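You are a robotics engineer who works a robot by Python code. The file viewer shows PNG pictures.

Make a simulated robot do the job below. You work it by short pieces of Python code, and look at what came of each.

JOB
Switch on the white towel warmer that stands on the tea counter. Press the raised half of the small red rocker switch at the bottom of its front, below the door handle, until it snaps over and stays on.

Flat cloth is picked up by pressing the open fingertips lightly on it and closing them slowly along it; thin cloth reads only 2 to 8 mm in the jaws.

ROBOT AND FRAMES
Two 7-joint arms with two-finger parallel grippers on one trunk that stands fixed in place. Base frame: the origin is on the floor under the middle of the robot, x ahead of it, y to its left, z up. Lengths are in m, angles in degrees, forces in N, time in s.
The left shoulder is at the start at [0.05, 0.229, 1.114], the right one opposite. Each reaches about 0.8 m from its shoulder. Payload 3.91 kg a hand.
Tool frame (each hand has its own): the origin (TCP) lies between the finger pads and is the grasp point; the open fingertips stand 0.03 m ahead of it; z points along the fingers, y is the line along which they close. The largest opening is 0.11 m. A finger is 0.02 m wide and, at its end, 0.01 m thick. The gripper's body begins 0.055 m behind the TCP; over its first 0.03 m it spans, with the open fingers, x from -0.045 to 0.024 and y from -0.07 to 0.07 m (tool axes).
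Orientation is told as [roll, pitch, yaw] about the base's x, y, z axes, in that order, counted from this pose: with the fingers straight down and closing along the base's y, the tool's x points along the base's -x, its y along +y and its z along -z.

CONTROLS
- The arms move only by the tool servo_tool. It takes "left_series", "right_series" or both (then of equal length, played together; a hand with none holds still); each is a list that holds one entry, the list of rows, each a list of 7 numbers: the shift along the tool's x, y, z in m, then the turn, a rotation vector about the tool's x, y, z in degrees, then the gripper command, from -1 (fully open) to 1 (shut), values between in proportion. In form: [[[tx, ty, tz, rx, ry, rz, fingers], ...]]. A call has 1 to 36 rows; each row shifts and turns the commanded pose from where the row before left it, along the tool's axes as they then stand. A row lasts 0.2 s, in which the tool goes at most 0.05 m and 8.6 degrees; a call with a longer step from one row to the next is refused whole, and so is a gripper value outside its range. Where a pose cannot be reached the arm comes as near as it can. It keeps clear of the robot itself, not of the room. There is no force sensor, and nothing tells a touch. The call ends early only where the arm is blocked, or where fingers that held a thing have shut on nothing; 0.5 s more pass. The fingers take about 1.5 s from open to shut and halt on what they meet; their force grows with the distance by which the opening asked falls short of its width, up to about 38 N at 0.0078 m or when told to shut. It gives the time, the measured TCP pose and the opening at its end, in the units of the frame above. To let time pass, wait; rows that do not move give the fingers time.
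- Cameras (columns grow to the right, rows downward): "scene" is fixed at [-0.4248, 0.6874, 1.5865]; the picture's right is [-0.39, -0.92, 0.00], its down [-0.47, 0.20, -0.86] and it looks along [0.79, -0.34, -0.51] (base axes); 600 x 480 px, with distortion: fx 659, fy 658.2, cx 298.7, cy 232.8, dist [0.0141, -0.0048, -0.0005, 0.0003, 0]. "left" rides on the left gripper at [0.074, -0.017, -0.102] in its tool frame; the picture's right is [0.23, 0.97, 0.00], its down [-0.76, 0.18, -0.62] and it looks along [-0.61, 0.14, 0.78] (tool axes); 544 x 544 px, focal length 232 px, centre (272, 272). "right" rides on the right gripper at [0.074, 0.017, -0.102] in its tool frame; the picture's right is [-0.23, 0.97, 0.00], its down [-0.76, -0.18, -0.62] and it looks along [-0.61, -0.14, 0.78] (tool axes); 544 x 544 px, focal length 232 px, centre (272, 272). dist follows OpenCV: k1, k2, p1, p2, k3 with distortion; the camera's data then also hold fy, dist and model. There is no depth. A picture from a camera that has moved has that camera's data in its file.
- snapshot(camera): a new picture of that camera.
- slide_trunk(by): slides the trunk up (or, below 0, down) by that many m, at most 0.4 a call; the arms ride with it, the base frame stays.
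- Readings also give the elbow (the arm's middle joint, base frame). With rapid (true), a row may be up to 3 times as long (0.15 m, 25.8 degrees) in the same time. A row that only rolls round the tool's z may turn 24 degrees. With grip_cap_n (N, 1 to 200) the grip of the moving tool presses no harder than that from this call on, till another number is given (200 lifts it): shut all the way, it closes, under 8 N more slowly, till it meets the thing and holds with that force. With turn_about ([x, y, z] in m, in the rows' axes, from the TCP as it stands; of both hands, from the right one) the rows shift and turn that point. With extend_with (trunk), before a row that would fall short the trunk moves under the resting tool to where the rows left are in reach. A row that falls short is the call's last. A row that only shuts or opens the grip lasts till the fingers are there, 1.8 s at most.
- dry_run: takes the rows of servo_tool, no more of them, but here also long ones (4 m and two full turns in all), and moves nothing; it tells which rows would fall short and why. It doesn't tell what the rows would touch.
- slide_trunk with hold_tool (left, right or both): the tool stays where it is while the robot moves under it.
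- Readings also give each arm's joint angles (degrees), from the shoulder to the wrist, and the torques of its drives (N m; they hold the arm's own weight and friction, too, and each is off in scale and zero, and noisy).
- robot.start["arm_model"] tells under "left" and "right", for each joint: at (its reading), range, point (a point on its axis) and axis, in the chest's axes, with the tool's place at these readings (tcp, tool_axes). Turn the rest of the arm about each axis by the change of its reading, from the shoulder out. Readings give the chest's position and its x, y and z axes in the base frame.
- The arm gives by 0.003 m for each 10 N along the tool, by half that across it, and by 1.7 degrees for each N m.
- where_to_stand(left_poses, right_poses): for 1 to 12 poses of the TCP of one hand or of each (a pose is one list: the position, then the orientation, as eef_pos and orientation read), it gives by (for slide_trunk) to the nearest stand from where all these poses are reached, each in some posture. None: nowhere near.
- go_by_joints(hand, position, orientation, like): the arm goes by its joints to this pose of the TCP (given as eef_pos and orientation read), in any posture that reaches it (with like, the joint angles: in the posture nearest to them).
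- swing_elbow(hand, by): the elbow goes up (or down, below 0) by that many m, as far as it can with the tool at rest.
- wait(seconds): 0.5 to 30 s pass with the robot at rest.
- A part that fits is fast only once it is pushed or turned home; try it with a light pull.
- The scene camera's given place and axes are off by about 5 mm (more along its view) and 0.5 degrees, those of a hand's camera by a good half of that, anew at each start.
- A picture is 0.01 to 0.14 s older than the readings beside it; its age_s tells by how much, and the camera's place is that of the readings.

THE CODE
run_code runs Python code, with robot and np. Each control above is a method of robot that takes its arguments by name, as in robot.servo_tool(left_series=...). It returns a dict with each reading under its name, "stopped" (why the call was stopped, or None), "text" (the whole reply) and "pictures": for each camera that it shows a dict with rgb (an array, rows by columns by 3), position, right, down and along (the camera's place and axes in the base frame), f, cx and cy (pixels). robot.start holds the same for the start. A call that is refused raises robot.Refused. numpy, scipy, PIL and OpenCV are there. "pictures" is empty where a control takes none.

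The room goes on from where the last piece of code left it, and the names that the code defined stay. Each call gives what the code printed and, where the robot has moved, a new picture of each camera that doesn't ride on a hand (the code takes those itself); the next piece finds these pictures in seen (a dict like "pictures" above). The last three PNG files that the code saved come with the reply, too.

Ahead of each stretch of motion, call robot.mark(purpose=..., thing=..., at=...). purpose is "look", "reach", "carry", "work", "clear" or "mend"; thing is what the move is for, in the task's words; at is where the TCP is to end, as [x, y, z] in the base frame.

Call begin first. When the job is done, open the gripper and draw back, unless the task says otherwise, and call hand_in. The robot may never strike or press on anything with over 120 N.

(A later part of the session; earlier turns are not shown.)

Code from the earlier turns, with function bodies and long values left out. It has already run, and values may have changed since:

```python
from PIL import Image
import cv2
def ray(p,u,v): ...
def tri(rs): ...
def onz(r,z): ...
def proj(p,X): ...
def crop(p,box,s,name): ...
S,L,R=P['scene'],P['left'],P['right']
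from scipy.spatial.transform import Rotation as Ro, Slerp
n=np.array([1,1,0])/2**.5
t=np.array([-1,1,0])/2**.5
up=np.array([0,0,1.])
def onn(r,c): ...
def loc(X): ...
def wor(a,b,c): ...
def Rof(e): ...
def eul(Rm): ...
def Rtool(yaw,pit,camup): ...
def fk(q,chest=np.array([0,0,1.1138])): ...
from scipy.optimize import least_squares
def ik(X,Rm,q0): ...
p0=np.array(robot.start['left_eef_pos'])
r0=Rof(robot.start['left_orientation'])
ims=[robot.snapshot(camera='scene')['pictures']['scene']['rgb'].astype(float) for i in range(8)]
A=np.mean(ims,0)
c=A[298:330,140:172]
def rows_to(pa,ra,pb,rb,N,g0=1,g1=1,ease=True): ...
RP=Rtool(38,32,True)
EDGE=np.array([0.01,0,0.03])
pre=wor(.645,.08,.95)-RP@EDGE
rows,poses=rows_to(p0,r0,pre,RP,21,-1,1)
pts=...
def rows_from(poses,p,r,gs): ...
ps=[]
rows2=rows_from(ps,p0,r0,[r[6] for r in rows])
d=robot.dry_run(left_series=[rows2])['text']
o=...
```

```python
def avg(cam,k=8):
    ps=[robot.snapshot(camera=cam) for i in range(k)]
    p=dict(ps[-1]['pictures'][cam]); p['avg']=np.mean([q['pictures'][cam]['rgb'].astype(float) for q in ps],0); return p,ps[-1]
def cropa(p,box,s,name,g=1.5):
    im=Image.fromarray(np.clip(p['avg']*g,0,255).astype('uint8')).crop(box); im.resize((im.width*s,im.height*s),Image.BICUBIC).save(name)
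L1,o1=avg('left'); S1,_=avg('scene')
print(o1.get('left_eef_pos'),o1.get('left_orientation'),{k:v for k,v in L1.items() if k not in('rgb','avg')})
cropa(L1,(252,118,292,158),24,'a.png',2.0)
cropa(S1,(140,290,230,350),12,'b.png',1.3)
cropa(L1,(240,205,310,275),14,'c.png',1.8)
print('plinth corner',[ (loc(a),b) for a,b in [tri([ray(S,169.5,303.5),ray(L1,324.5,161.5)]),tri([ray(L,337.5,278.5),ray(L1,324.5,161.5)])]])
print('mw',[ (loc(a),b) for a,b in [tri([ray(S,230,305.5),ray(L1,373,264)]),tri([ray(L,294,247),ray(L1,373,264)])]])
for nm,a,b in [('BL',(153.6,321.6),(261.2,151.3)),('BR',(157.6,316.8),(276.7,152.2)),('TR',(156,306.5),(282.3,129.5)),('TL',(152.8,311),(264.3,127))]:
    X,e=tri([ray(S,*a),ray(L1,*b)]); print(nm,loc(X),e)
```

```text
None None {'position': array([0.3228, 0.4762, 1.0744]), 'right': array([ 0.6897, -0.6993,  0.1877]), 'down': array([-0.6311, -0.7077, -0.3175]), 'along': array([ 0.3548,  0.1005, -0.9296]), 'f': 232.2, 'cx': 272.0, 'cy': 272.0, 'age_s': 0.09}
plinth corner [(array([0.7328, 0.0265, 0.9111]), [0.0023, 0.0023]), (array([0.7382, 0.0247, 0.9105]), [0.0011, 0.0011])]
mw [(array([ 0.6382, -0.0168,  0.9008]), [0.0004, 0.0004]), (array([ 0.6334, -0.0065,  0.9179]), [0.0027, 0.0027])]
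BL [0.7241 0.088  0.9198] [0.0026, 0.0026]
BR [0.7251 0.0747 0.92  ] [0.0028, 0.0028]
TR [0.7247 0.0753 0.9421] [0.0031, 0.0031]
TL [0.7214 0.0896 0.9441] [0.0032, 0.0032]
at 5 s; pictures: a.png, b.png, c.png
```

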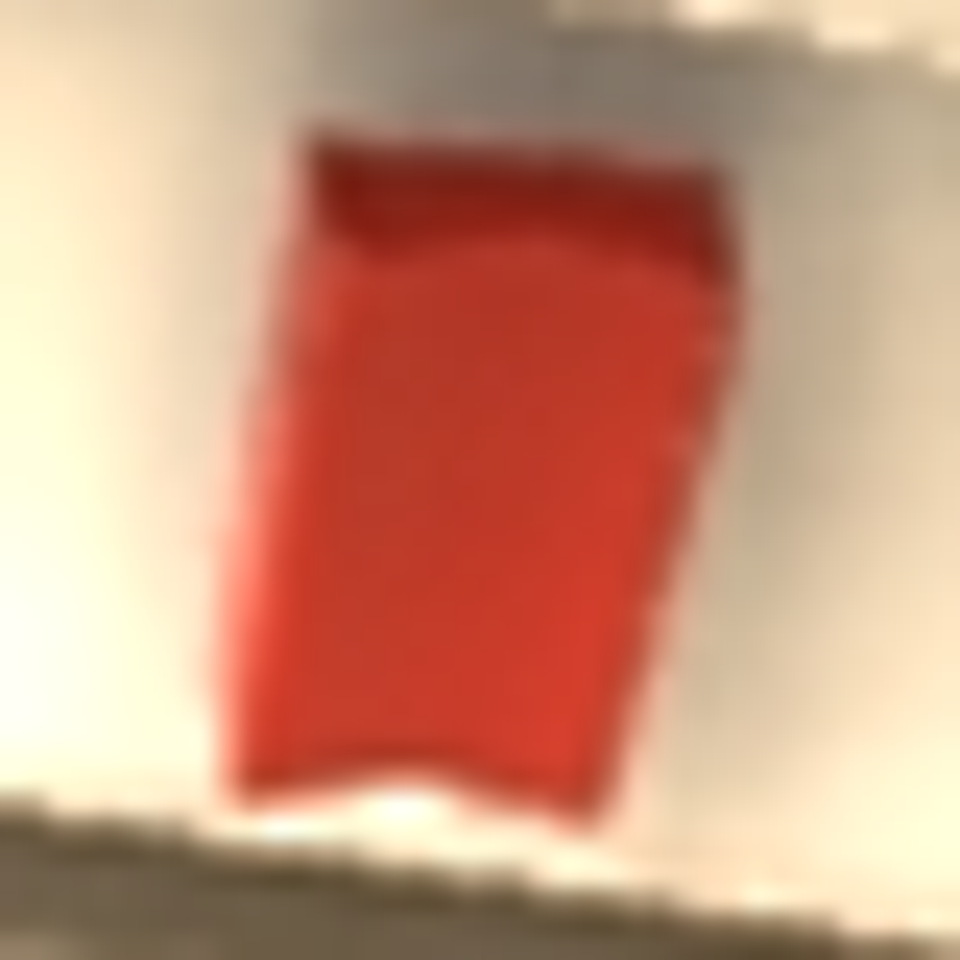

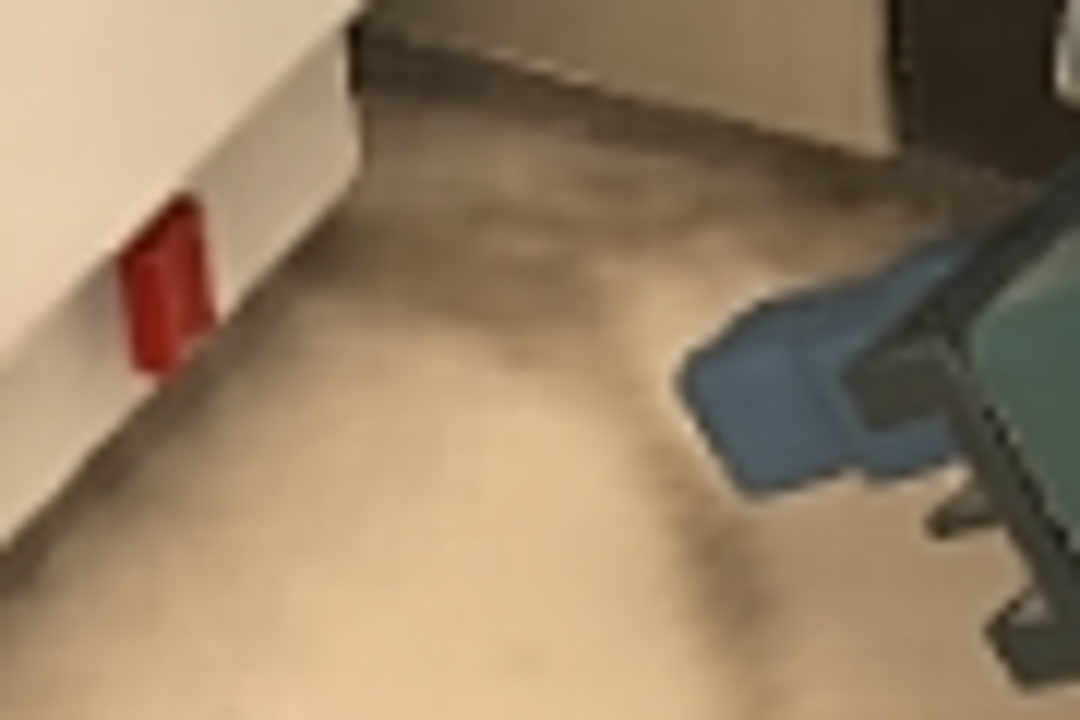

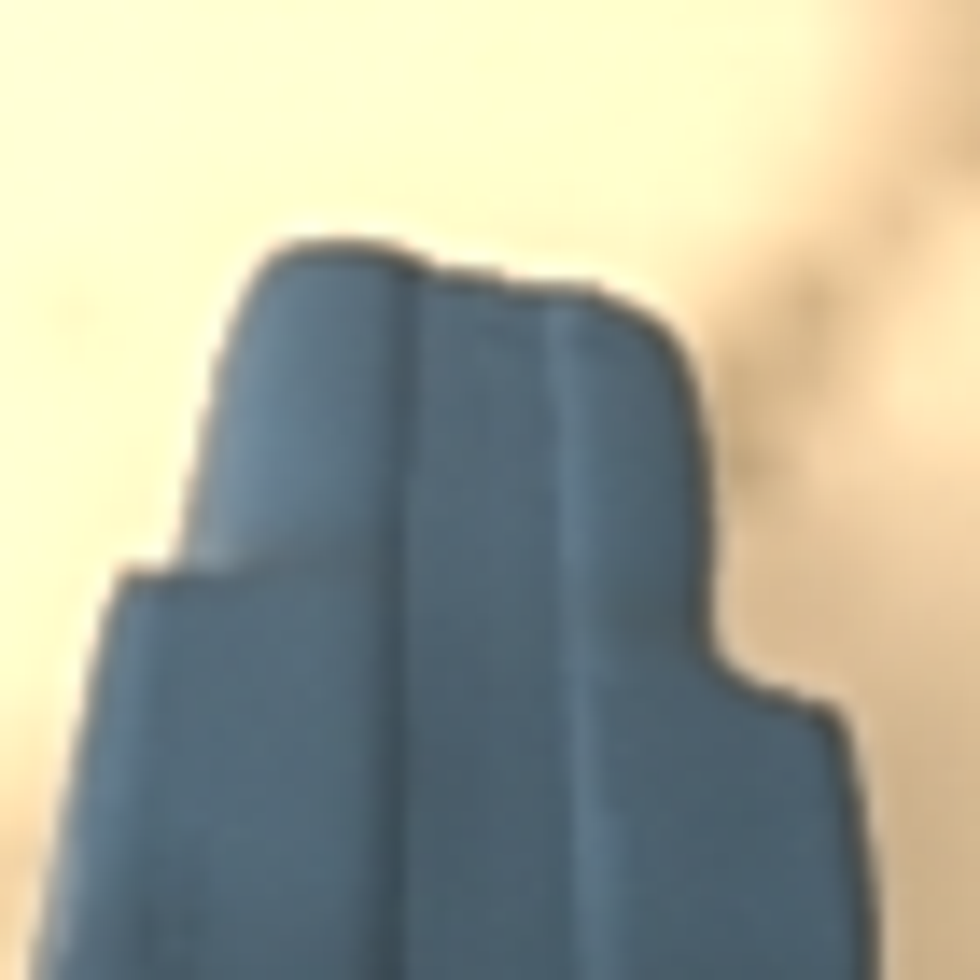

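```python
def rect(p,z,name,n0=.745,t0=.105,size=.048,N=960,g=2.0):
    a=np.arange(N)*size/N; T,Nn=np.meshgrid(t0-a,n0-a)
    X=Nn[...,None]*n+T[...,None]*t+z*up; q=X-p['position']; zz=q@p['along']
    u=p['cx']+p['f']*(q@p['right'])/zz; v=p['cy']+p['f']*(q@p['down'])/zz
    im=cv2.remap(np.clip(p['avg']*g,0,255).astype('uint8'),(u-.5).astype('f4'),(v-.5).astype('f4'),cv2.INTER_CUBIC)
    for k in range(0,N,100):
        im[k,::4]=(0,200,255); im[::4,k]=(0,200,255)
        cv2.putText(im,'%.3f'%(n0-k*size/N),(2,k+14),0,.5,(0,0,255),1); cv2.putText(im,'%.3f'%(t0-k*size/N),(k+2,N-6),0,.5,(0,0,255),1)
    Image.fromarray(im).save(name)
rect(L1,.920,'a.png'); rect(L1,.943,'b.png')
print([loc(onz(ray(L1,*q),.911)) for q in [(0,114),(232,148.3),(312,160.2)]])
p1=np.array(o['left_eef_pos']); r1=Rof(o['left_orientation'])
for k in [(0.01,0,.03),(.01,-.01,.03),(.01,.01,.03),(-.01,-.01,.03)]:
    X=p1+r1@np.array(k); print(k,loc(X),(proj(L1,X)-[240,205])*14,(proj(S1,X)-[140,290])*12)
print(r1.T@(L1['position']-p1), fk(np.array(o['left_joint angles']))[0],p1,pre)
```

```text
[array([0.7355, 0.2848, 0.911 ]), array([0.7355, 0.1122, 0.911 ]), array([0.7354, 0.0376, 0.911 ])]
(0.01, 0, 0.03) [0.6429 0.0808 0.9521] [531.2368 181.5218] [687.7205 279.7779]
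(0.01, -0.01, 0.03) [0.6442 0.0907 0.9522] [309.6129 133.3017] [640.8339 320.6146]
(0.01, 0.01, 0.03) [0.6416 0.0709 0.9521] [748.5633 228.807 ] [733.93   239.5309]
(-0.01, -0.01, 0.03) [0.6337 0.0922 0.9352] [224.8045 517.7396] [716.5044 449.2036]
[ 0.0705 -0.0178 -0.1034] [0.3726 0.4929 0.9587] [0.3731 0.493  0.9596] [0.3753 0.4937 0.9574]
at 5 s; pictures: a.png, b.png
```

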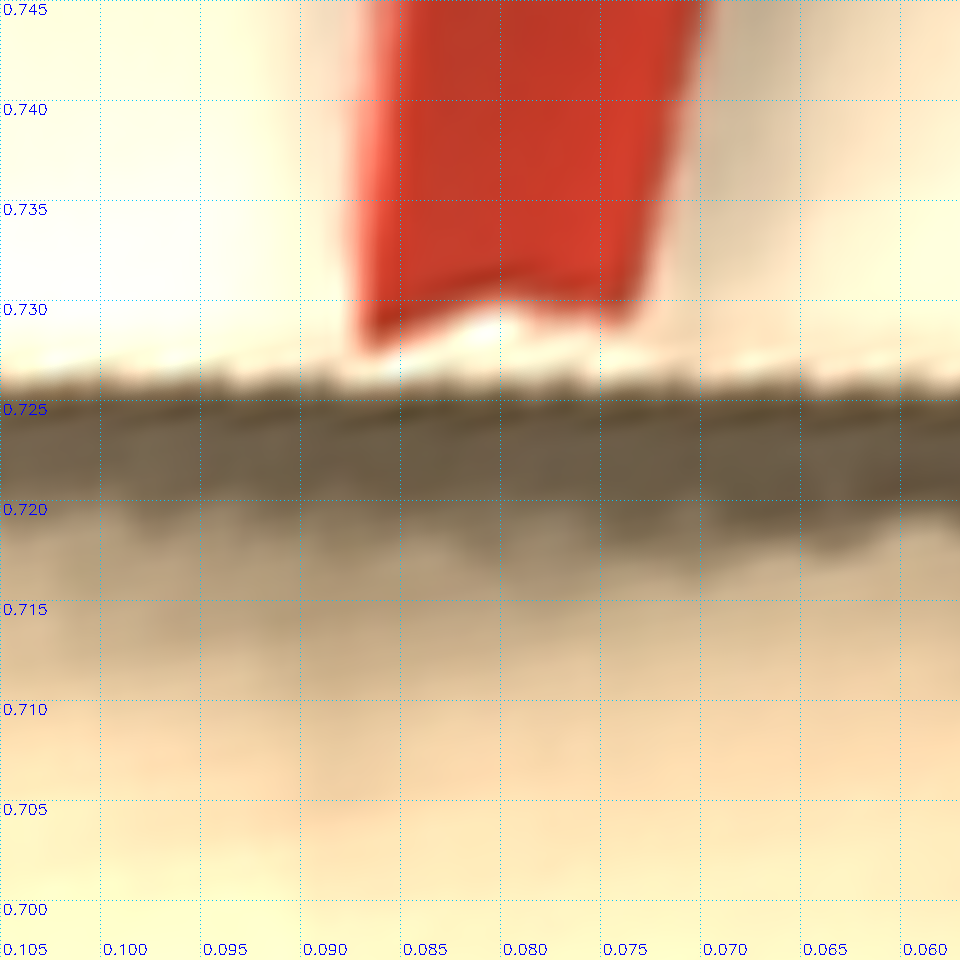

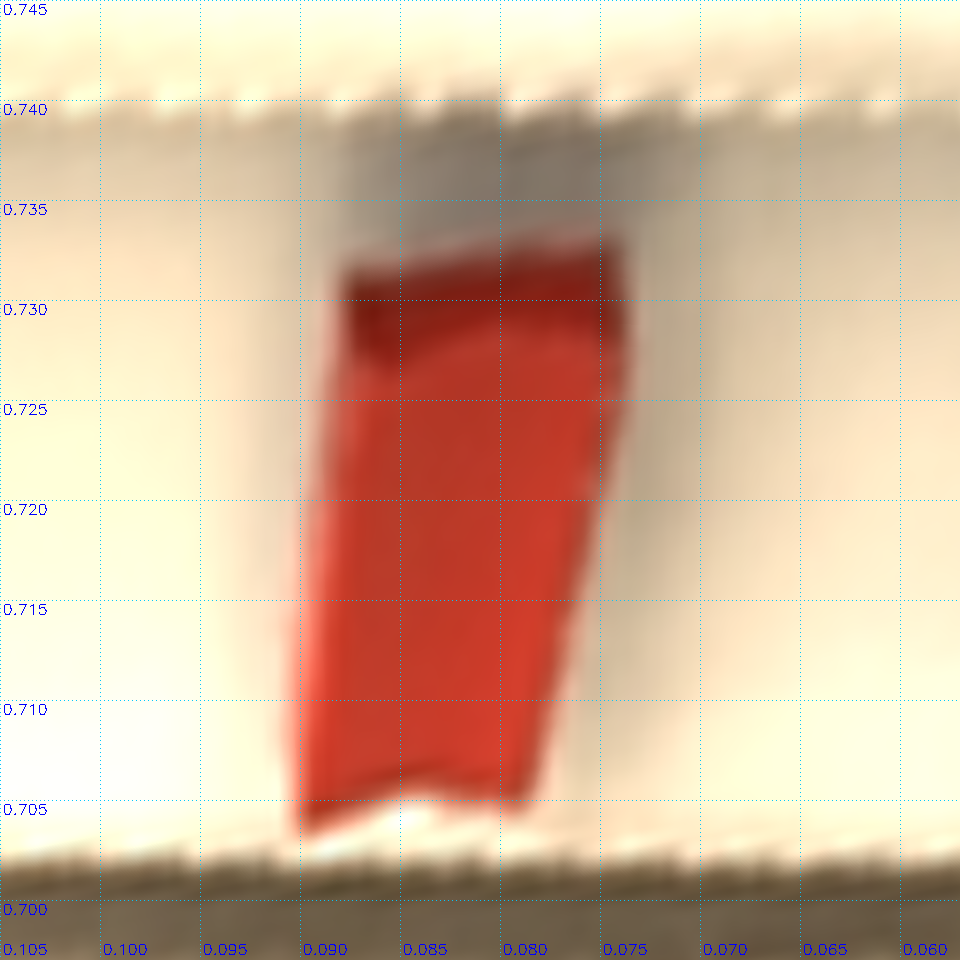

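```python
print(o1['text'])
def Cm(p): return np.column_stack([p['right'],p['down'],p['along']])
print(r0.T@(L['position']-p0), r0.T@Cm(L))
cT=r0.T@(L['position']-p0); cR=Ro.from_matrix(r0.T@Cm(L)).as_matrix()
def tool_of(p):
    r=Ro.from_matrix(Cm(p)@cR.T).as_matrix(); return p['position']-r@cT,r
p1,r1=tool_of(L1); print(p1,eul(r1),pre,eul(RP))
for k in [(.01,-.055,.03),(-.01,-.055,.03),(.01,.055,.03),(-.01,.055,.03),(.01,0,.03)]: print(k,proj(L,p0+r0@np.array(k)))
for k in [(0.01,0,.03),(.01,-.01,.03),(.01,.01,.03),(-.01,-.01,.03)]:
    X=p1+r1@np.array(k); print(k,loc(X),(proj(L1,X)-[240,205])*14,(proj(S1,X)-[140,290])*12)
pr=np.array(robot.start['right_eef_pos']); rr=Rof(robot.start['right_orientation'])
for k in [(.01,.065,.03),(.01,-.055,.03)]: print((proj(S,pr+rr@np.array(k))-[400,150])*12)
crop(L,(140,185,200,245),14,'a.png'); cropa(S1,(400,150,490,195),12,'b.png',1.5); cropa(L1,(300,110,380,180),12,'c.png',1.8)
```

```text
taken
[ 0.0738 -0.0182 -0.1025] [[ 0.2279 -0.763  -0.6048]
 [ 0.9736  0.1774  0.1432]
 [-0.0019 -0.6215  0.7834]]
[0.3711 0.4915 0.9573] [  -0.7146   57.9093 -142.9864] [0.3753 0.4937 0.9574] [   0.   58. -142.]
(0.01, -0.055, 0.03) [186.2429 203.9592]
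(-0.01, -0.055, 0.03) [186.1022 233.2193]
(0.01, 0.055, 0.03) [357.7408 240.61  ]
(-0.01, 0.055, 0.03) [345.0385 264.3896]
(0.01, 0, 0.03) [276.6483 223.2797]
(0.01, 0, 0.03) [0.6405 0.0812 0.9498] [512.8813 256.0822] [704.0752 299.7909]
(0.01, -0.01, 0.03) [0.6417 0.0911 0.9499] [293.0812 209.1113] [657.4036 340.6879]
(0.01, 0.01, 0.03) [0.6392 0.0713 0.9498] [728.3848 302.1349] [750.0713 259.4857]
(-0.01, -0.01, 0.03) [0.6312 0.0926 0.9329] [209.9215 584.4334] [732.9132 469.2612]
[180.6304 346.3185]
[864.4406 210.8531]
at 5 s; pictures: a.png, b.png, c.png
```

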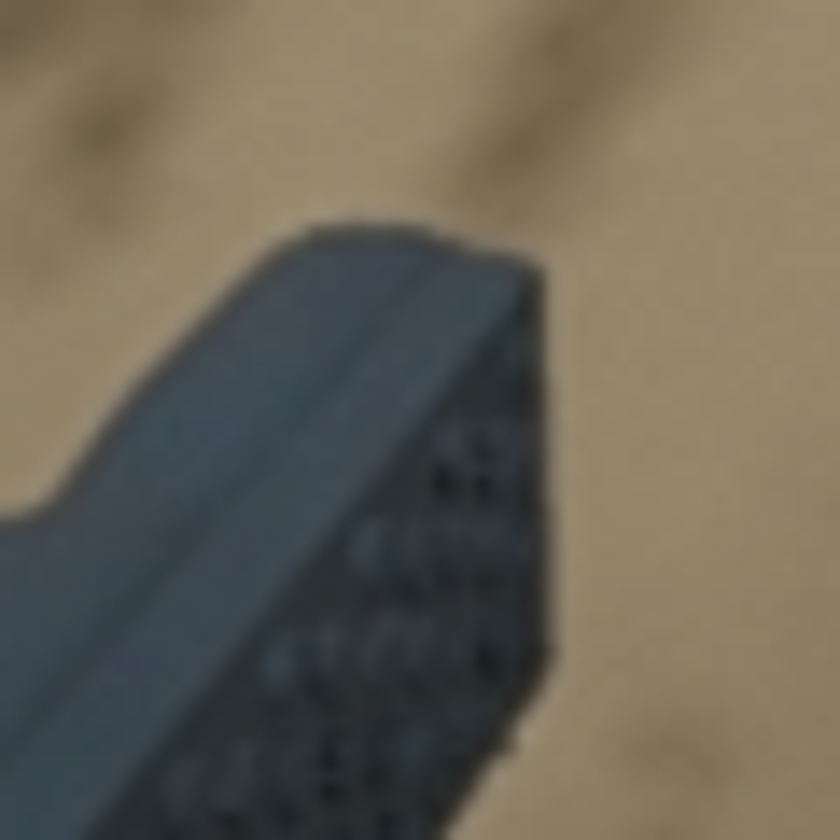

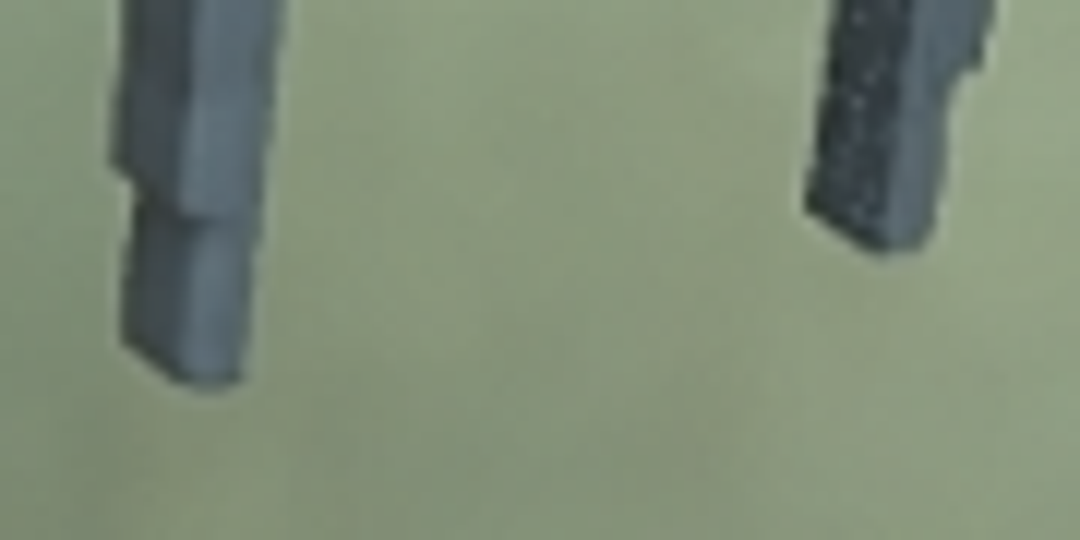

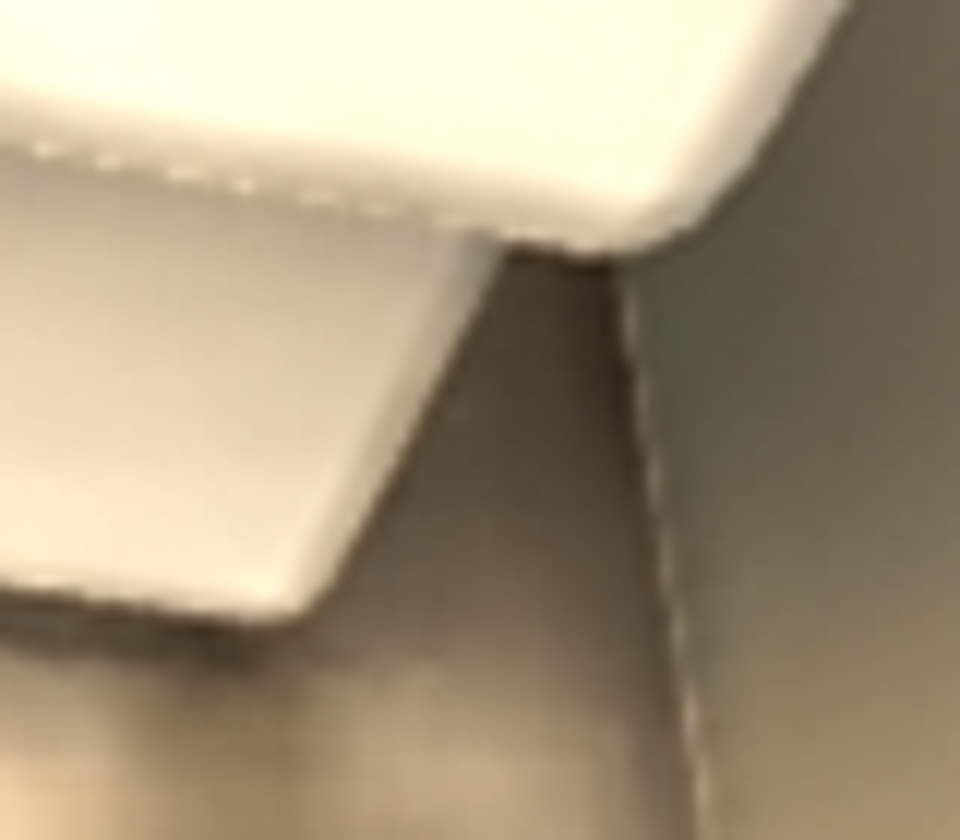

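```python
def projc(pos,C,X,p):
    q=C.T@(X-pos); x,y=q[0]/q[2],q[1]/q[2]
    if 'dist' in p:
        k1,k2,a,b,_=p['dist']; r2=x*x+y*y; s=1+k1*r2+k2*r2*r2
        x,y=x*s+2*a*x*y+b*(r2+2*x*x),y*s+a*(r2+2*y*y)+2*b*x*y
    return np.array([p['cx']+p['f']*x,p['cy']+p.get('fy',p['f'])*y])
TP={'L0':(p0,r0),'L1':(p1,r1)}
SR=Ro.from_matrix(Cm(S)).as_matrix()
def cam(nm,x):
    if nm=='S': return S['position']+SR@x[:3],SR@Ro.from_rotvec(x[3:6]).as_matrix(),S
    p,r=TP[nm]; return p+r@(cT+cR@x[6:9]),r@cR@Ro.from_rotvec(x[9:12]).as_matrix(),L
A_=np.array
known=[('L0',p0+r0@A_([.01,-.055,.03]),(178.5,204.3),1),('L0',p0+r0@A_([-.01,-.055,.03]),(179.3,232),1),('L0',p0+r0@A_([.01,.055,.03]),(360,243.3),1),('L0',p0+r0@A_([-.01,.055,.03]),(347.3,265.5),1),('L0',p0+r0@EDGE,(274.6,224.3),.7),
('S',p1+r1@A_([.01,-.01,.03]),(140+670/12,290+373/12),.8),('S',p1+r1@A_([-.01,-.01,.03]),(140+750/12,290+500/12),.8),('S',p1+r1@A_([.01,.01,.03]),(140+760/12,290+297/12),.8),
('S',pr+rr@A_([.01,.065,.03]),(400+187/12,150+390/12),1),('S',pr+rr@A_([.01,-.055,.03]),(400+878/12,150+256/12),1)]
obs={'BL':[('S',(153.8,322),.6),('L1',(261.4,151.7),.6)],'BR':[('S',(158,317.2),.6),('L1',(276.9,152.5),.6)],
'TR':[('S',(156.6,307.3),.8),('L1',(282.8,130),.8)],'TL':[('S',(152.8,311.7),.8),('L1',(265,129.3),1.2)],
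'PC':[('S',(169.9,304),1),('L1',(325,162.3),1.5),('L0',(337.3,278.5),1)],
'DC':[('S',(177,283.7),1.5),('L1',(354,131.5),3),('L0',(338.7,291.5),1.5)]}
def BA():
    ks=list(obs)
    def f(x):
        res=[x[:3]/A_([.004,.004,.008]),x[3:6]/np.radians(.5),x[6:9]/A_([.0025,.0025,.005]),x[9:12]/np.radians(.3)]
        for c,X,uv,s in known:
            a,b,p=cam(c,x); res.append((projc(a,b,X,p)-uv)/s)
        for i,k in enumerate(ks):
            for c,uv,s in obs[k]:
                a,b,p=cam(c,x); res.append((projc(a,b,wor(*x[12+3*i:15+3*i]),p)-uv)/s)
        return np.concatenate(res)
    s=least_squares(f,np.r_[np.zeros(12),np.tile([.725,.08,.93],len(ks))],x_scale=.003)
    sd=np.sqrt(np.diag(np.linalg.inv(s.jac.T@s.jac)))
    print(s.x[:12],s.fun.round(1))
    for i,k in enumerate(ks): print(k,s.x[12+3*i:15+3*i],sd[12+3*i:15+3*i])
    return s.x
xb=BA()
```

```text
[-0.0001 -0.0007 -0.0034  0.0044 -0.0015 -0.0017  0.0014 -0.0016  0.0075
  0.0023 -0.0001 -0.0021] [-0.  -0.2 -0.4  0.5 -0.2 -0.2  0.6 -0.6  1.5  0.4 -0.  -0.4  0.5 -1.1
  0.1  2.1 -0.  -1.1 -0.8  1.5  0.1 -0.7  0.1  0.2 -0.4  0.4  0.4 -0.3
  0.3 -0.1 -0.2 -0.1  0.1  0.2  0.  -0.1 -0.1 -0.2 -0.   0.1 -0.3 -0.6
 -0.1  0.2  0.   0.1  0.  -0.   0.2  0.4  0.1 -0.5 -0.2 -0.3 -0.3  0.1
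  0.4 -0.2 -0.  -0.5]
BL [0.7261 0.0855 0.9192] [0.0017 0.0007 0.0017]
BR [0.7266 0.0726 0.9202] [0.0018 0.0008 0.0018]
TR [0.727  0.0725 0.941 ] [0.0023 0.001  0.0019]
TL [0.725 0.086 0.941] [0.0022 0.0011 0.0019]
PC [0.7334 0.0255 0.912 ] [0.0029 0.0019 0.0031]
DC [0.7165 0.0241 0.9583] [0.0038 0.0025 0.0034]
at 5 s; pictures: none, as the robot has not moved
```

```python
R2=Rtool(45.5,32,True)
pre2=wor(.711,.0895,.9305)-R2@EDGE
rows,_=rows_to(p1,r1,pre2,R2,8)
d=robot.dry_run(left_series=[rows])['text']; print(d)
if 'every row is in reach' in d:
    robot.mark(purpose='reach',thing='raised half of the red rocker switch',at=pre2.tolist())
    o=robot.servo_tool(left_series=[rows]); print(o['text'])
    L2,_=avg('left'); S2,_=avg('scene')
    p2,r2=tool_of(L2); print(p2,eul(r2),pre2,eul(R2),loc(p2+r2@EDGE))
    crop(L2,(0,0,544,544),2,'left.png'); cropa(L2,(245,170,325,250),12,'a.png',2); cropa(S2,(135,290,205,350),14,'b.png',1.4)
```

```text
every row is in reach
t: 6.6
left_eef_pos: [0.4202, 0.5455, 0.9391]
left_orientation: [0.4, 58.0, -134.1]
left_gripper_width: 0.0
left_joint angles: [-0.9, 107.0, -26.0, 121.0, 23.2, -60.2, -69.3]
left_joint torques: [5.78, 11.06, 5.22, -0.45, -0.6, -0.29, -0.07]
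left_elbow: [0.071, 0.5253, 1.1959]
right_eef_pos: [0.466, 0.0278, 1.1106]
right_orientation: [0.0, 0.1, 0.0]
right_gripper_width: 0.1101
right_joint angles: [107.5, 4.2, -79.6, 69.6, -77.2, 106.7, -111.2]
right_joint torques: [12.62, 1.41, 4.61, -0.96, 0.05, 0.08, 0.14]
right_elbow: [0.3445, -0.2336, 1.2109]
left joints allow a turn about the tool's z of: [150.0, -250.0]
trunk travel left (down, up): [-0.334, 0.169]
chest position: [0.0003, 0.0002, 1.1138]
chest axes: [[1.0, 0.0, 0.0], [0.0, 1.0, 0.0], [0.0, 0.0, 1.0]]
[0.4201 0.544  0.9379] [   0.3188   57.8225 -134.0364] [0.4179 0.5441 0.9379] [   0.    58.  -134.5] [0.7124 0.088  0.9304]
at 7 s; pictures: scene, left.png, a.png, b.png
```

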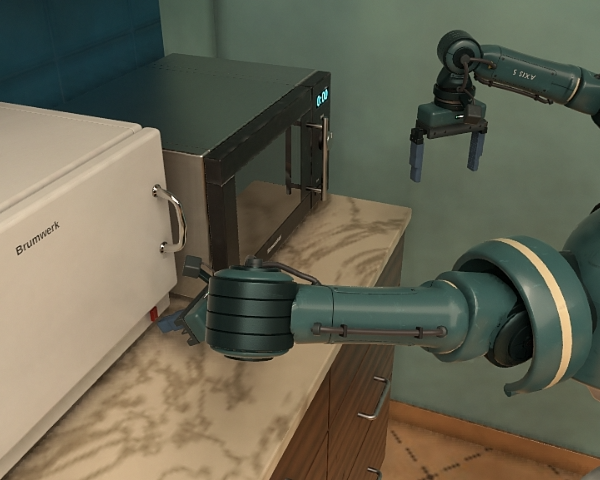

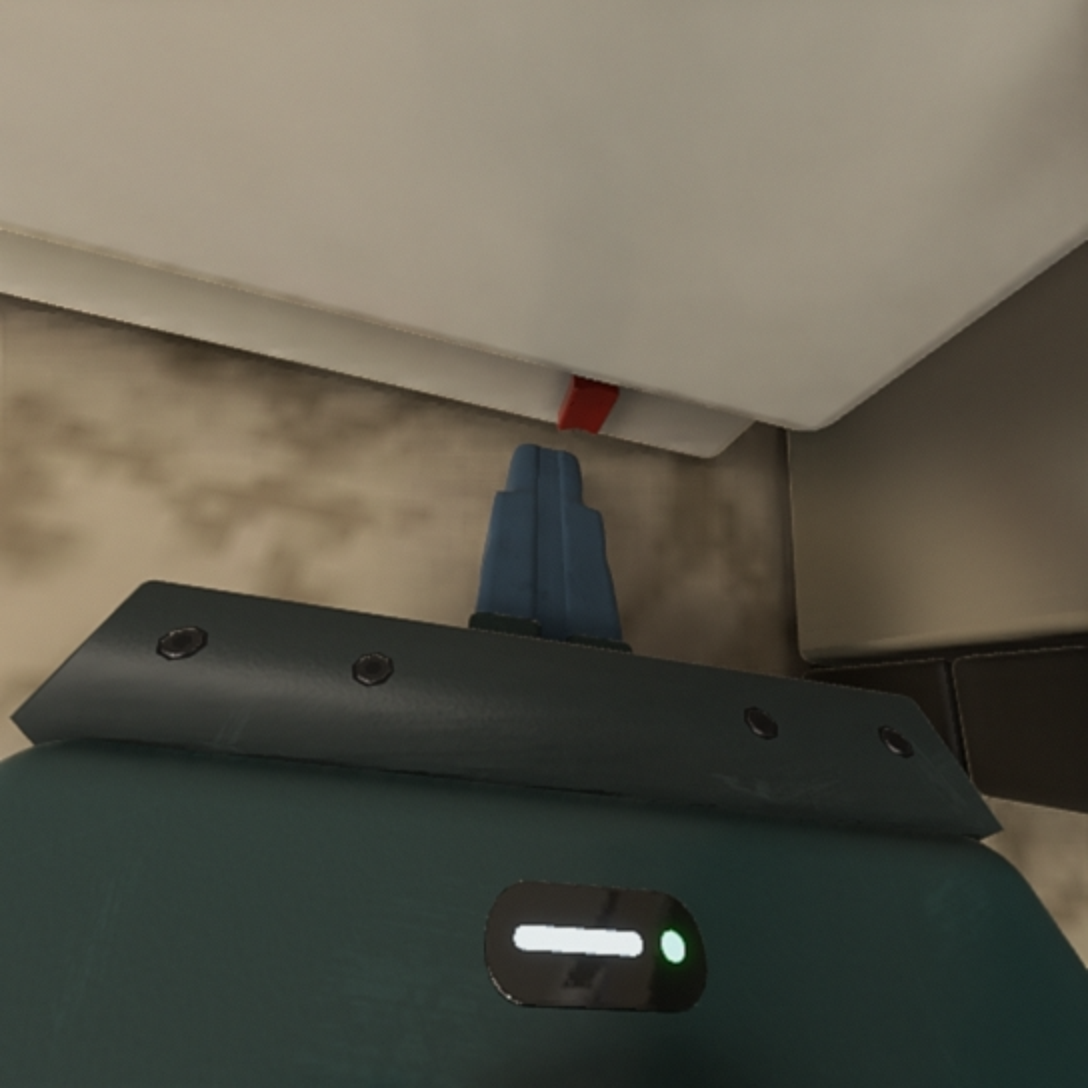

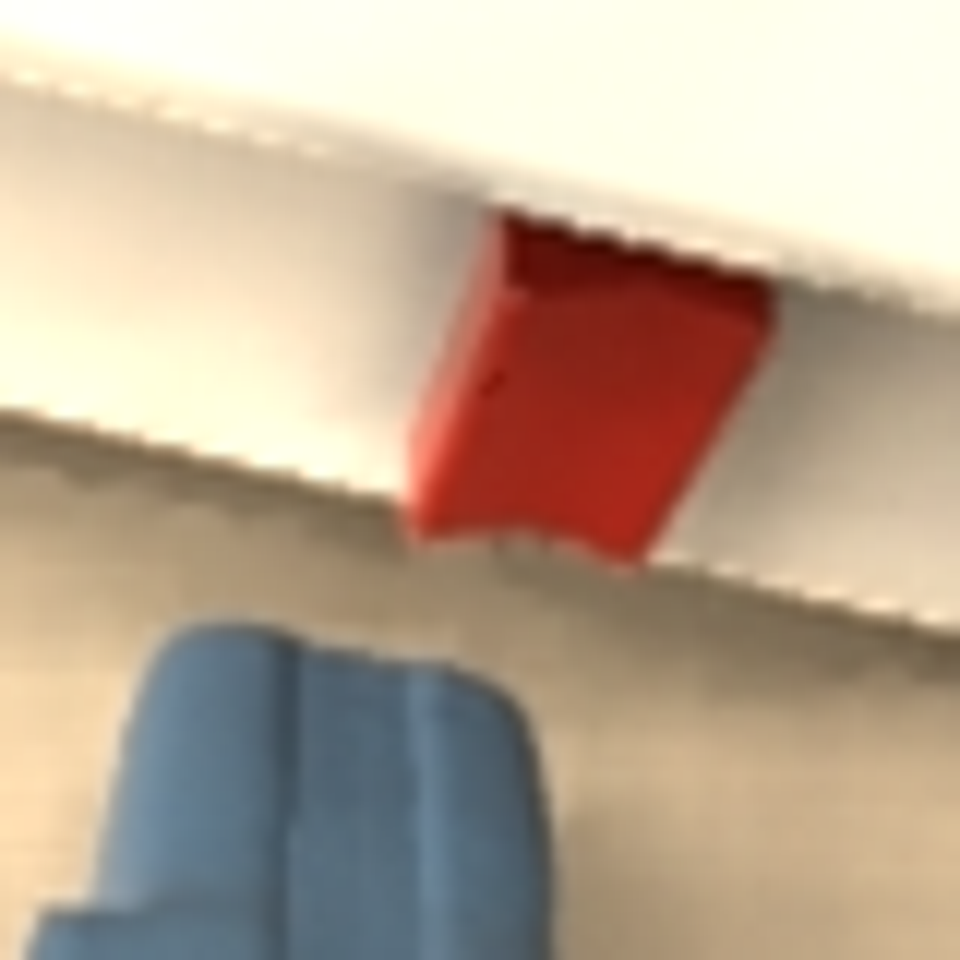

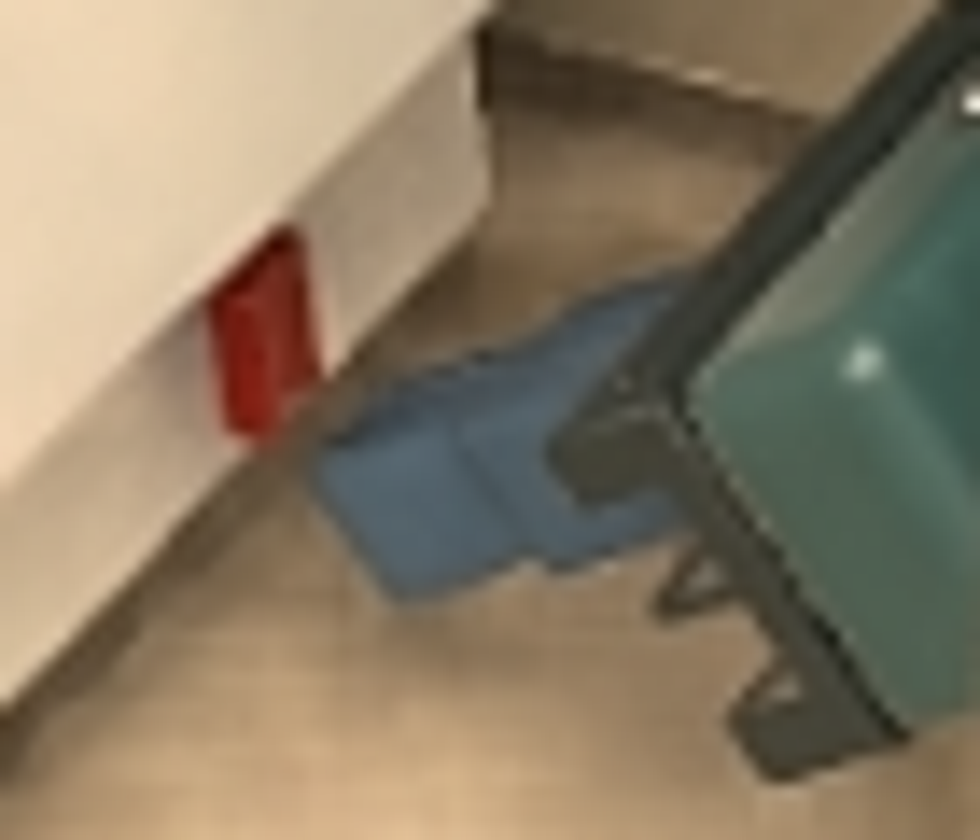

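```python
TP['L2']=(p2,r2)
z2=lambda a,b:(245+a/12,170+b/12)
obs['BL'].append(('L2',z2(415,549),.6)); obs['BR'].append(('L2',z2(640,577),.6)); obs['TR'].append(('L2',z2(773,328),.7)); obs['TL'].append(('L2',z2(508,295),.7))
known+= [('S',p2+r2@A_([.01,-.01,.03]),(135+305/14,290+465/14),.8),('S',p2+r2@A_([-.01,-.01,.03]),(135+400/14,290+612/14),.8)]
xb=BA()
def corr(p):
    a,r=tool_of(p); q=dict(p); q['position']=a+r@(cT+cR@xb[6:9]); C=r@cR@Ro.from_rotvec(xb[9:12]).as_matrix()
    q['right'],q['down'],q['along']=C.T; return q
C2=corr(L2)
print('finger',[loc(onz(ray(C2,*z2(*q)),.9304)) for q in [(175,620),(355,655),(525,700)]])
rect(C2,.9304,'a.png',n0=.75)
```

```text
[ 0.0001 -0.0006 -0.004   0.0046 -0.0018 -0.0007  0.0007 -0.0014  0.0077
  0.0041  0.0035  0.003 ] [ 0.  -0.1 -0.5  0.5 -0.2 -0.1  0.3 -0.6  1.5  0.8  0.7  0.6  0.3 -0.7
 -0.   2.6  0.2 -1.4 -0.6  1.3  0.3 -0.6  0.4  0.4 -0.1  0.6  0.7 -0.1
  0.3 -0.  -0.3 -0.2 -0.5  0.1 -0.4 -0.7  0.6  0.2  1.1  0.2 -0.9 -0.6
 -0.  -0.2  0.6  0.1 -0.5 -0.1 -0.7 -0.5  0.5 -0.2 -0.4  0.4 -0.4 -0.
  0.8 -0.5 -0.3  0.3  0.4  0.4 -0.3 -0.7 -0.5 -0.2 -0.2  0.1  0.2 -0.3
 -0.2 -0.4]
BL [0.7268 0.0844 0.9187] [0.0011 0.0005 0.0014]
BR [0.7276 0.0716 0.9195] [0.0012 0.0006 0.0015]
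TR [0.729  0.0713 0.9399] [0.0016 0.0007 0.0017]
TL [0.7272 0.0846 0.94  ] [0.0015 0.0006 0.0017]
PC [0.7333 0.0256 0.9125] [0.0028 0.0018 0.0029]
DC [0.7164 0.0241 0.9586] [0.0037 0.0025 0.0034]
finger [array([0.7116, 0.097 , 0.9304]), array([0.7119, 0.088 , 0.9304]), array([0.7115, 0.0793, 0.9304])]
at 7 s; pictures: a.png
```

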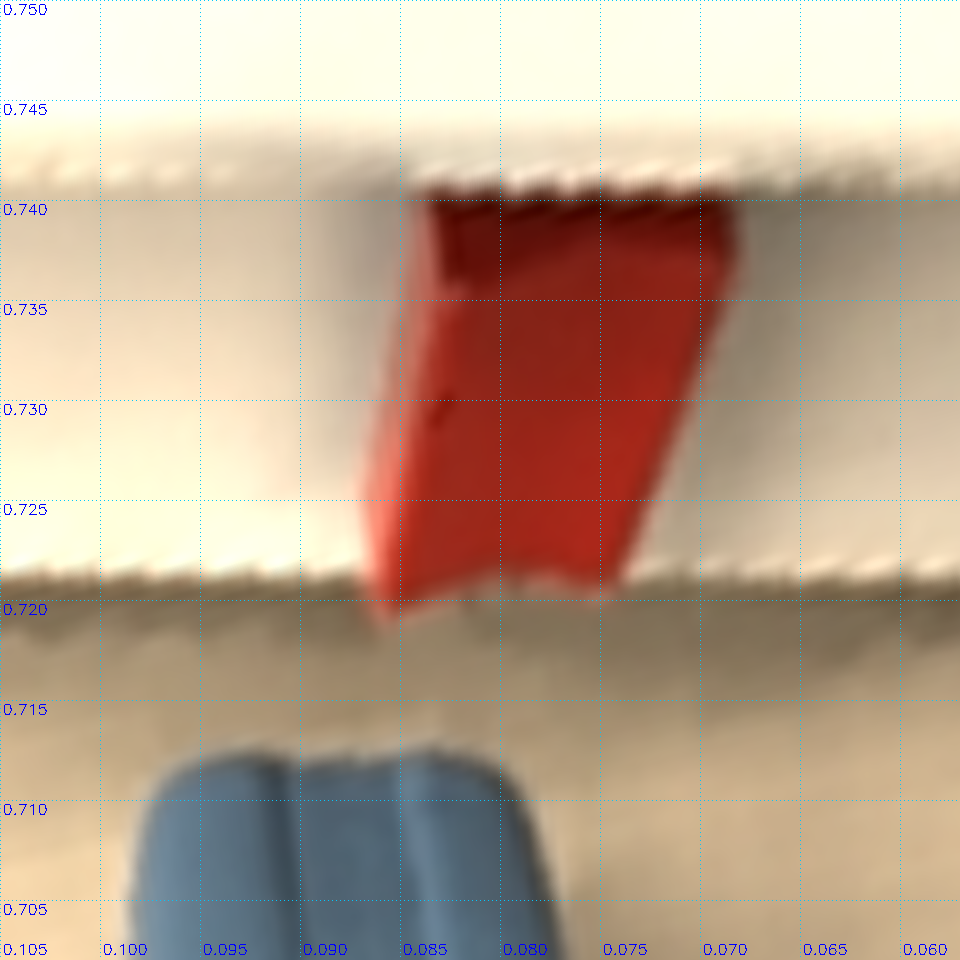

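```python
steps=[.004,.005,.004,.002,.0015,.001,.0007,0]
rows=[[*map(float,r2.T@(n*s)),0,0,0,1] for s in steps]
robot.mark(purpose='work',thing='raised half of the red rocker switch',at=(p2+n*sum(steps)).tolist())
o=robot.servo_tool(left_series=[rows]); print(o['text'])
L3,_=avg('left',4); S3,_=avg('scene',4)
p3,r3=tool_of(L3); print(loc(p3+r3@EDGE),eul(r3))
cropa(L3,(245,180,325,260),12,'a.png',1.6); cropa(S3,(135,290,205,350),14,'b.png',1.4); rect(corr(L3),.9304,'c.png',n0=.75,g=1.6)
```

```text
t: 8.2
left_eef_pos: [0.4295, 0.5569, 0.9398]
left_orientation: [0.2, 57.9, -134.0]
left_gripper_width: 0.0
left_joint angles: [-2.3, 105.3, -23.3, 117.6, 24.7, -58.9, -72.5]
left_joint torques: [7.65, 12.47, 6.65, -2.2, -1.5, 0.6, -0.06]
left_elbow: [0.071, 0.5316, 1.1873]
right_eef_pos: [0.4663, 0.0273, 1.1107]
right_orientation: [0.0, 0.0, 0.0]
right_gripper_width: 0.1101
right_joint angles: [107.4, 4.2, -79.6, 69.6, -77.2, 106.7, -111.2]
right_joint torques: [12.7, 1.37, 4.55, -0.88, 0.05, 0.05, 0.09]
right_elbow: [0.3445, -0.2336, 1.2109]
left joints allow a turn about the tool's z of: [150.0, -250.0]
trunk travel left (down, up): [-0.334, 0.169]
chest position: [-0.0011, 0.0004, 1.1149]
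chest axes: [[1.0, 0.0, 0.0014], [0.0, 1.0, 0.0007], [-0.0014, -0.0007, 1.0]]
[0.7269 0.0899 0.9312] [   0.0407   57.6773 -134.105 ]
at 8 s; pictures: scene, a.png, b.png, c.png
```

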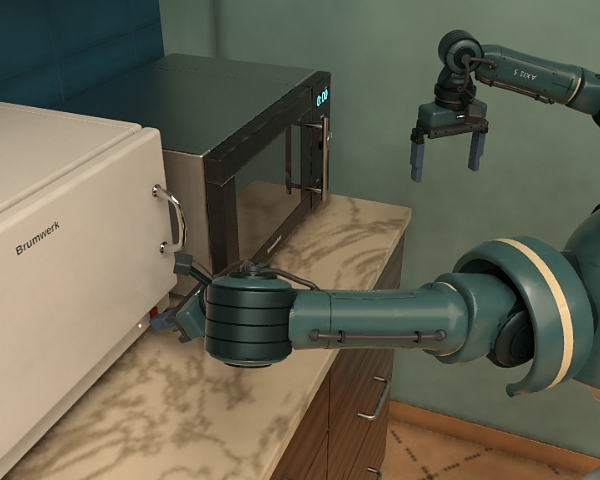

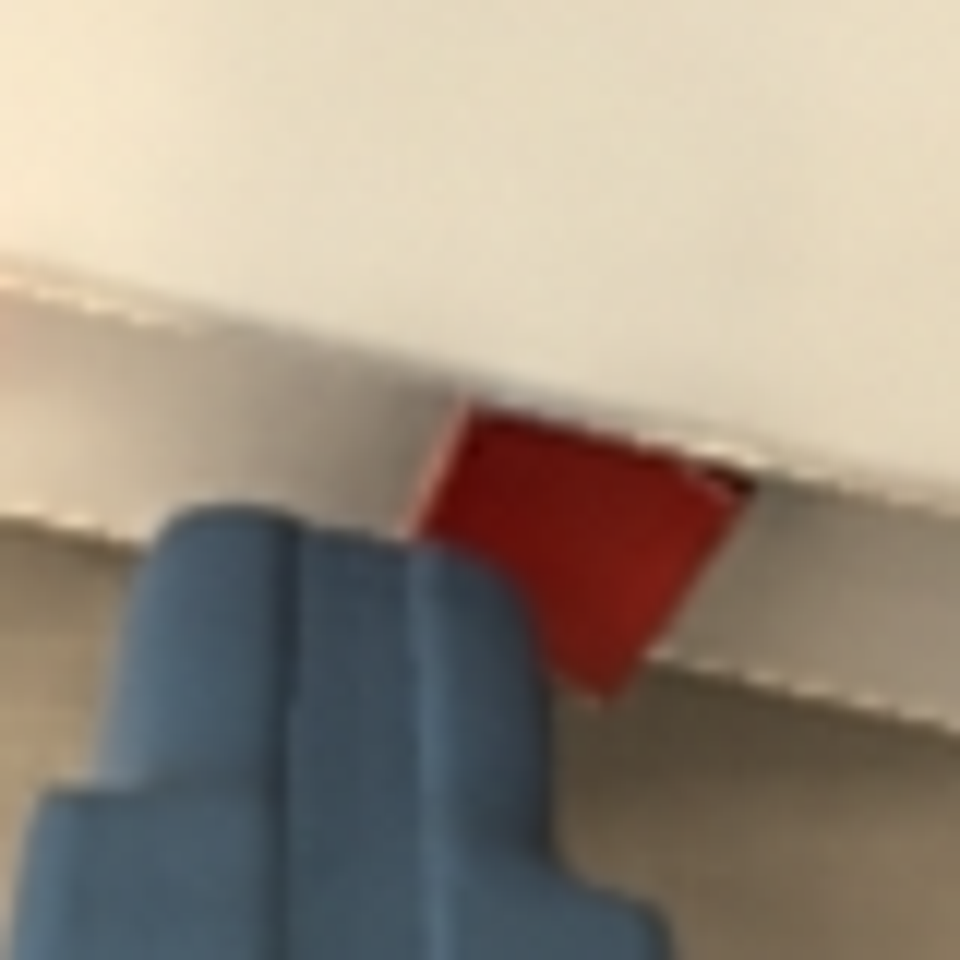

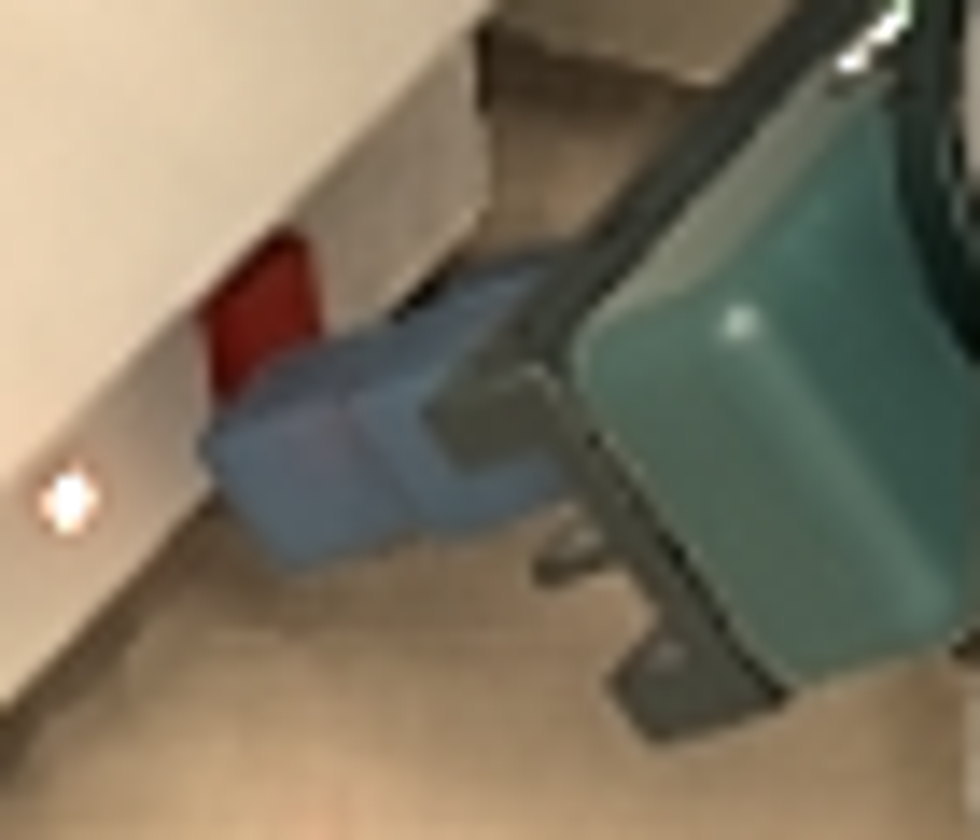

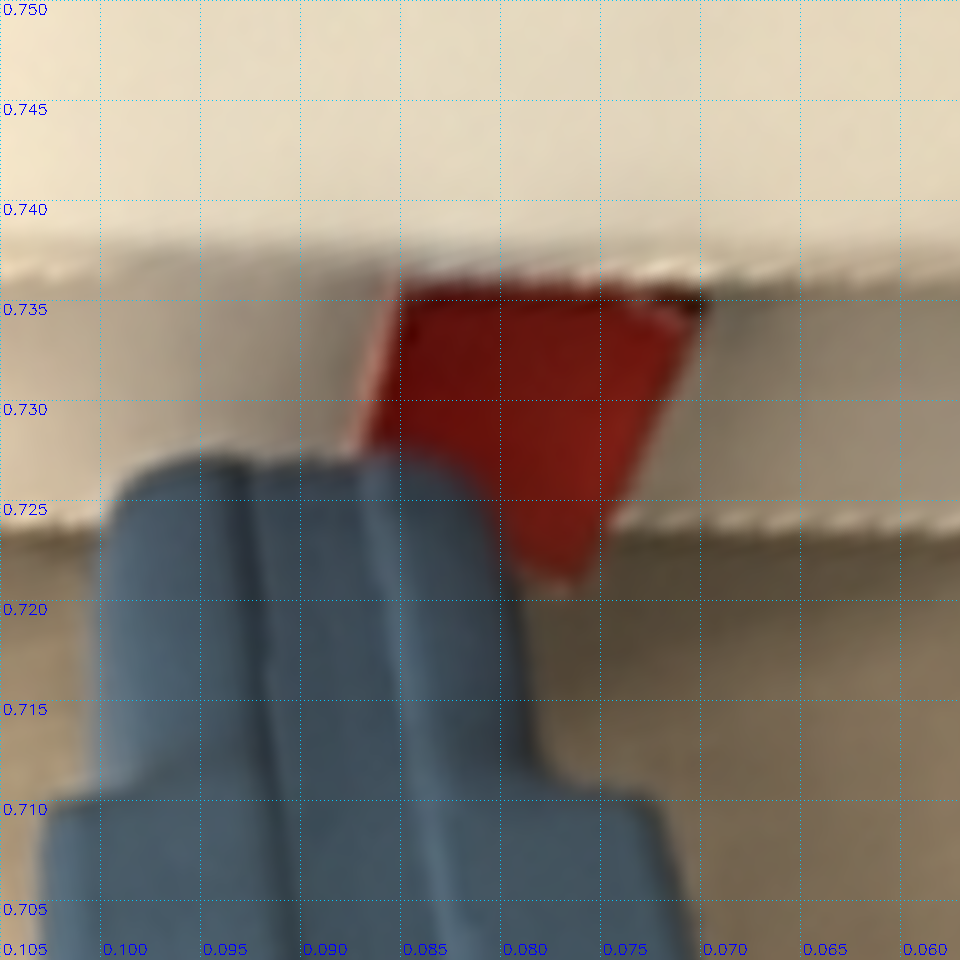

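```python
offs=[(-.005,0,0),(-.014,0,.001),(-.026,.002,.003),(-.039,.005,.007),(-.052,.008,.012),(-.064,.011,.017),(-.074,.014,.022),(-.082,.016,.026),(-.087,.017,.029),(-.089,.018,.03)]
gs=[1,1,.7,.4,.1,-.2,-.5,-.8,-1,-1]
ps=[(p3+wor(*k),r3) for k in offs]
rows=rows_from(ps,p3,r3,gs)
d=robot.dry_run(left_series=[rows])['text']; print(d)
if 'every row is in reach' in d:
    robot.mark(purpose='clear',thing='red rocker switch of the towel warmer',at=ps[-1][0].tolist())
    o=robot.servo_tool(left_series=[rows]); print(o['text'])
    L4,_=avg('left'); S4,_=avg('scene')
    crop(L4,(0,0,544,544),2,'left.png'); cropa(S4,(125,290,195,350),14,'b.png',1.4); rect(corr(L4),.9304,'c.png',n0=.755,g=1.8)
```

```text
every row is in reach
t: 10.5
left_eef_pos: [0.3559, 0.5078, 0.9692]
left_orientation: [0.6, 58.2, -133.9]
left_gripper_width: 0.1099
left_joint angles: [9.5, 121.0, -39.2, 137.7, 22.3, -61.9, -57.3]
left_joint torques: [4.44, 10.01, 4.01, -0.58, -0.52, -0.55, -0.03]
left_elbow: [0.0402, 0.5015, 1.2618]
right_eef_pos: [0.4678, 0.0282, 1.111]
right_orientation: [0.0, 0.1, 0.0]
right_gripper_width: 0.1101
right_joint angles: [107.5, 4.2, -79.6, 69.6, -77.2, 106.7, -111.2]
right_joint torques: [12.77, 1.82, 3.94, -0.37, 0.08, 0.0, 0.15]
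right_elbow: [0.3445, -0.2336, 1.2109]
left joints allow a turn about the tool's z of: [150.0, -260.0]
trunk travel left (down, up): [-0.334, 0.169]
chest position: [0.0005, -0.0002, 1.1137]
chest axes: [[1.0, 0.0, 0.0], [0.0, 1.0, 0.0], [0.0, 0.0, 1.0]]
at 11 s; pictures: scene, left.png, b.png, c.png
```

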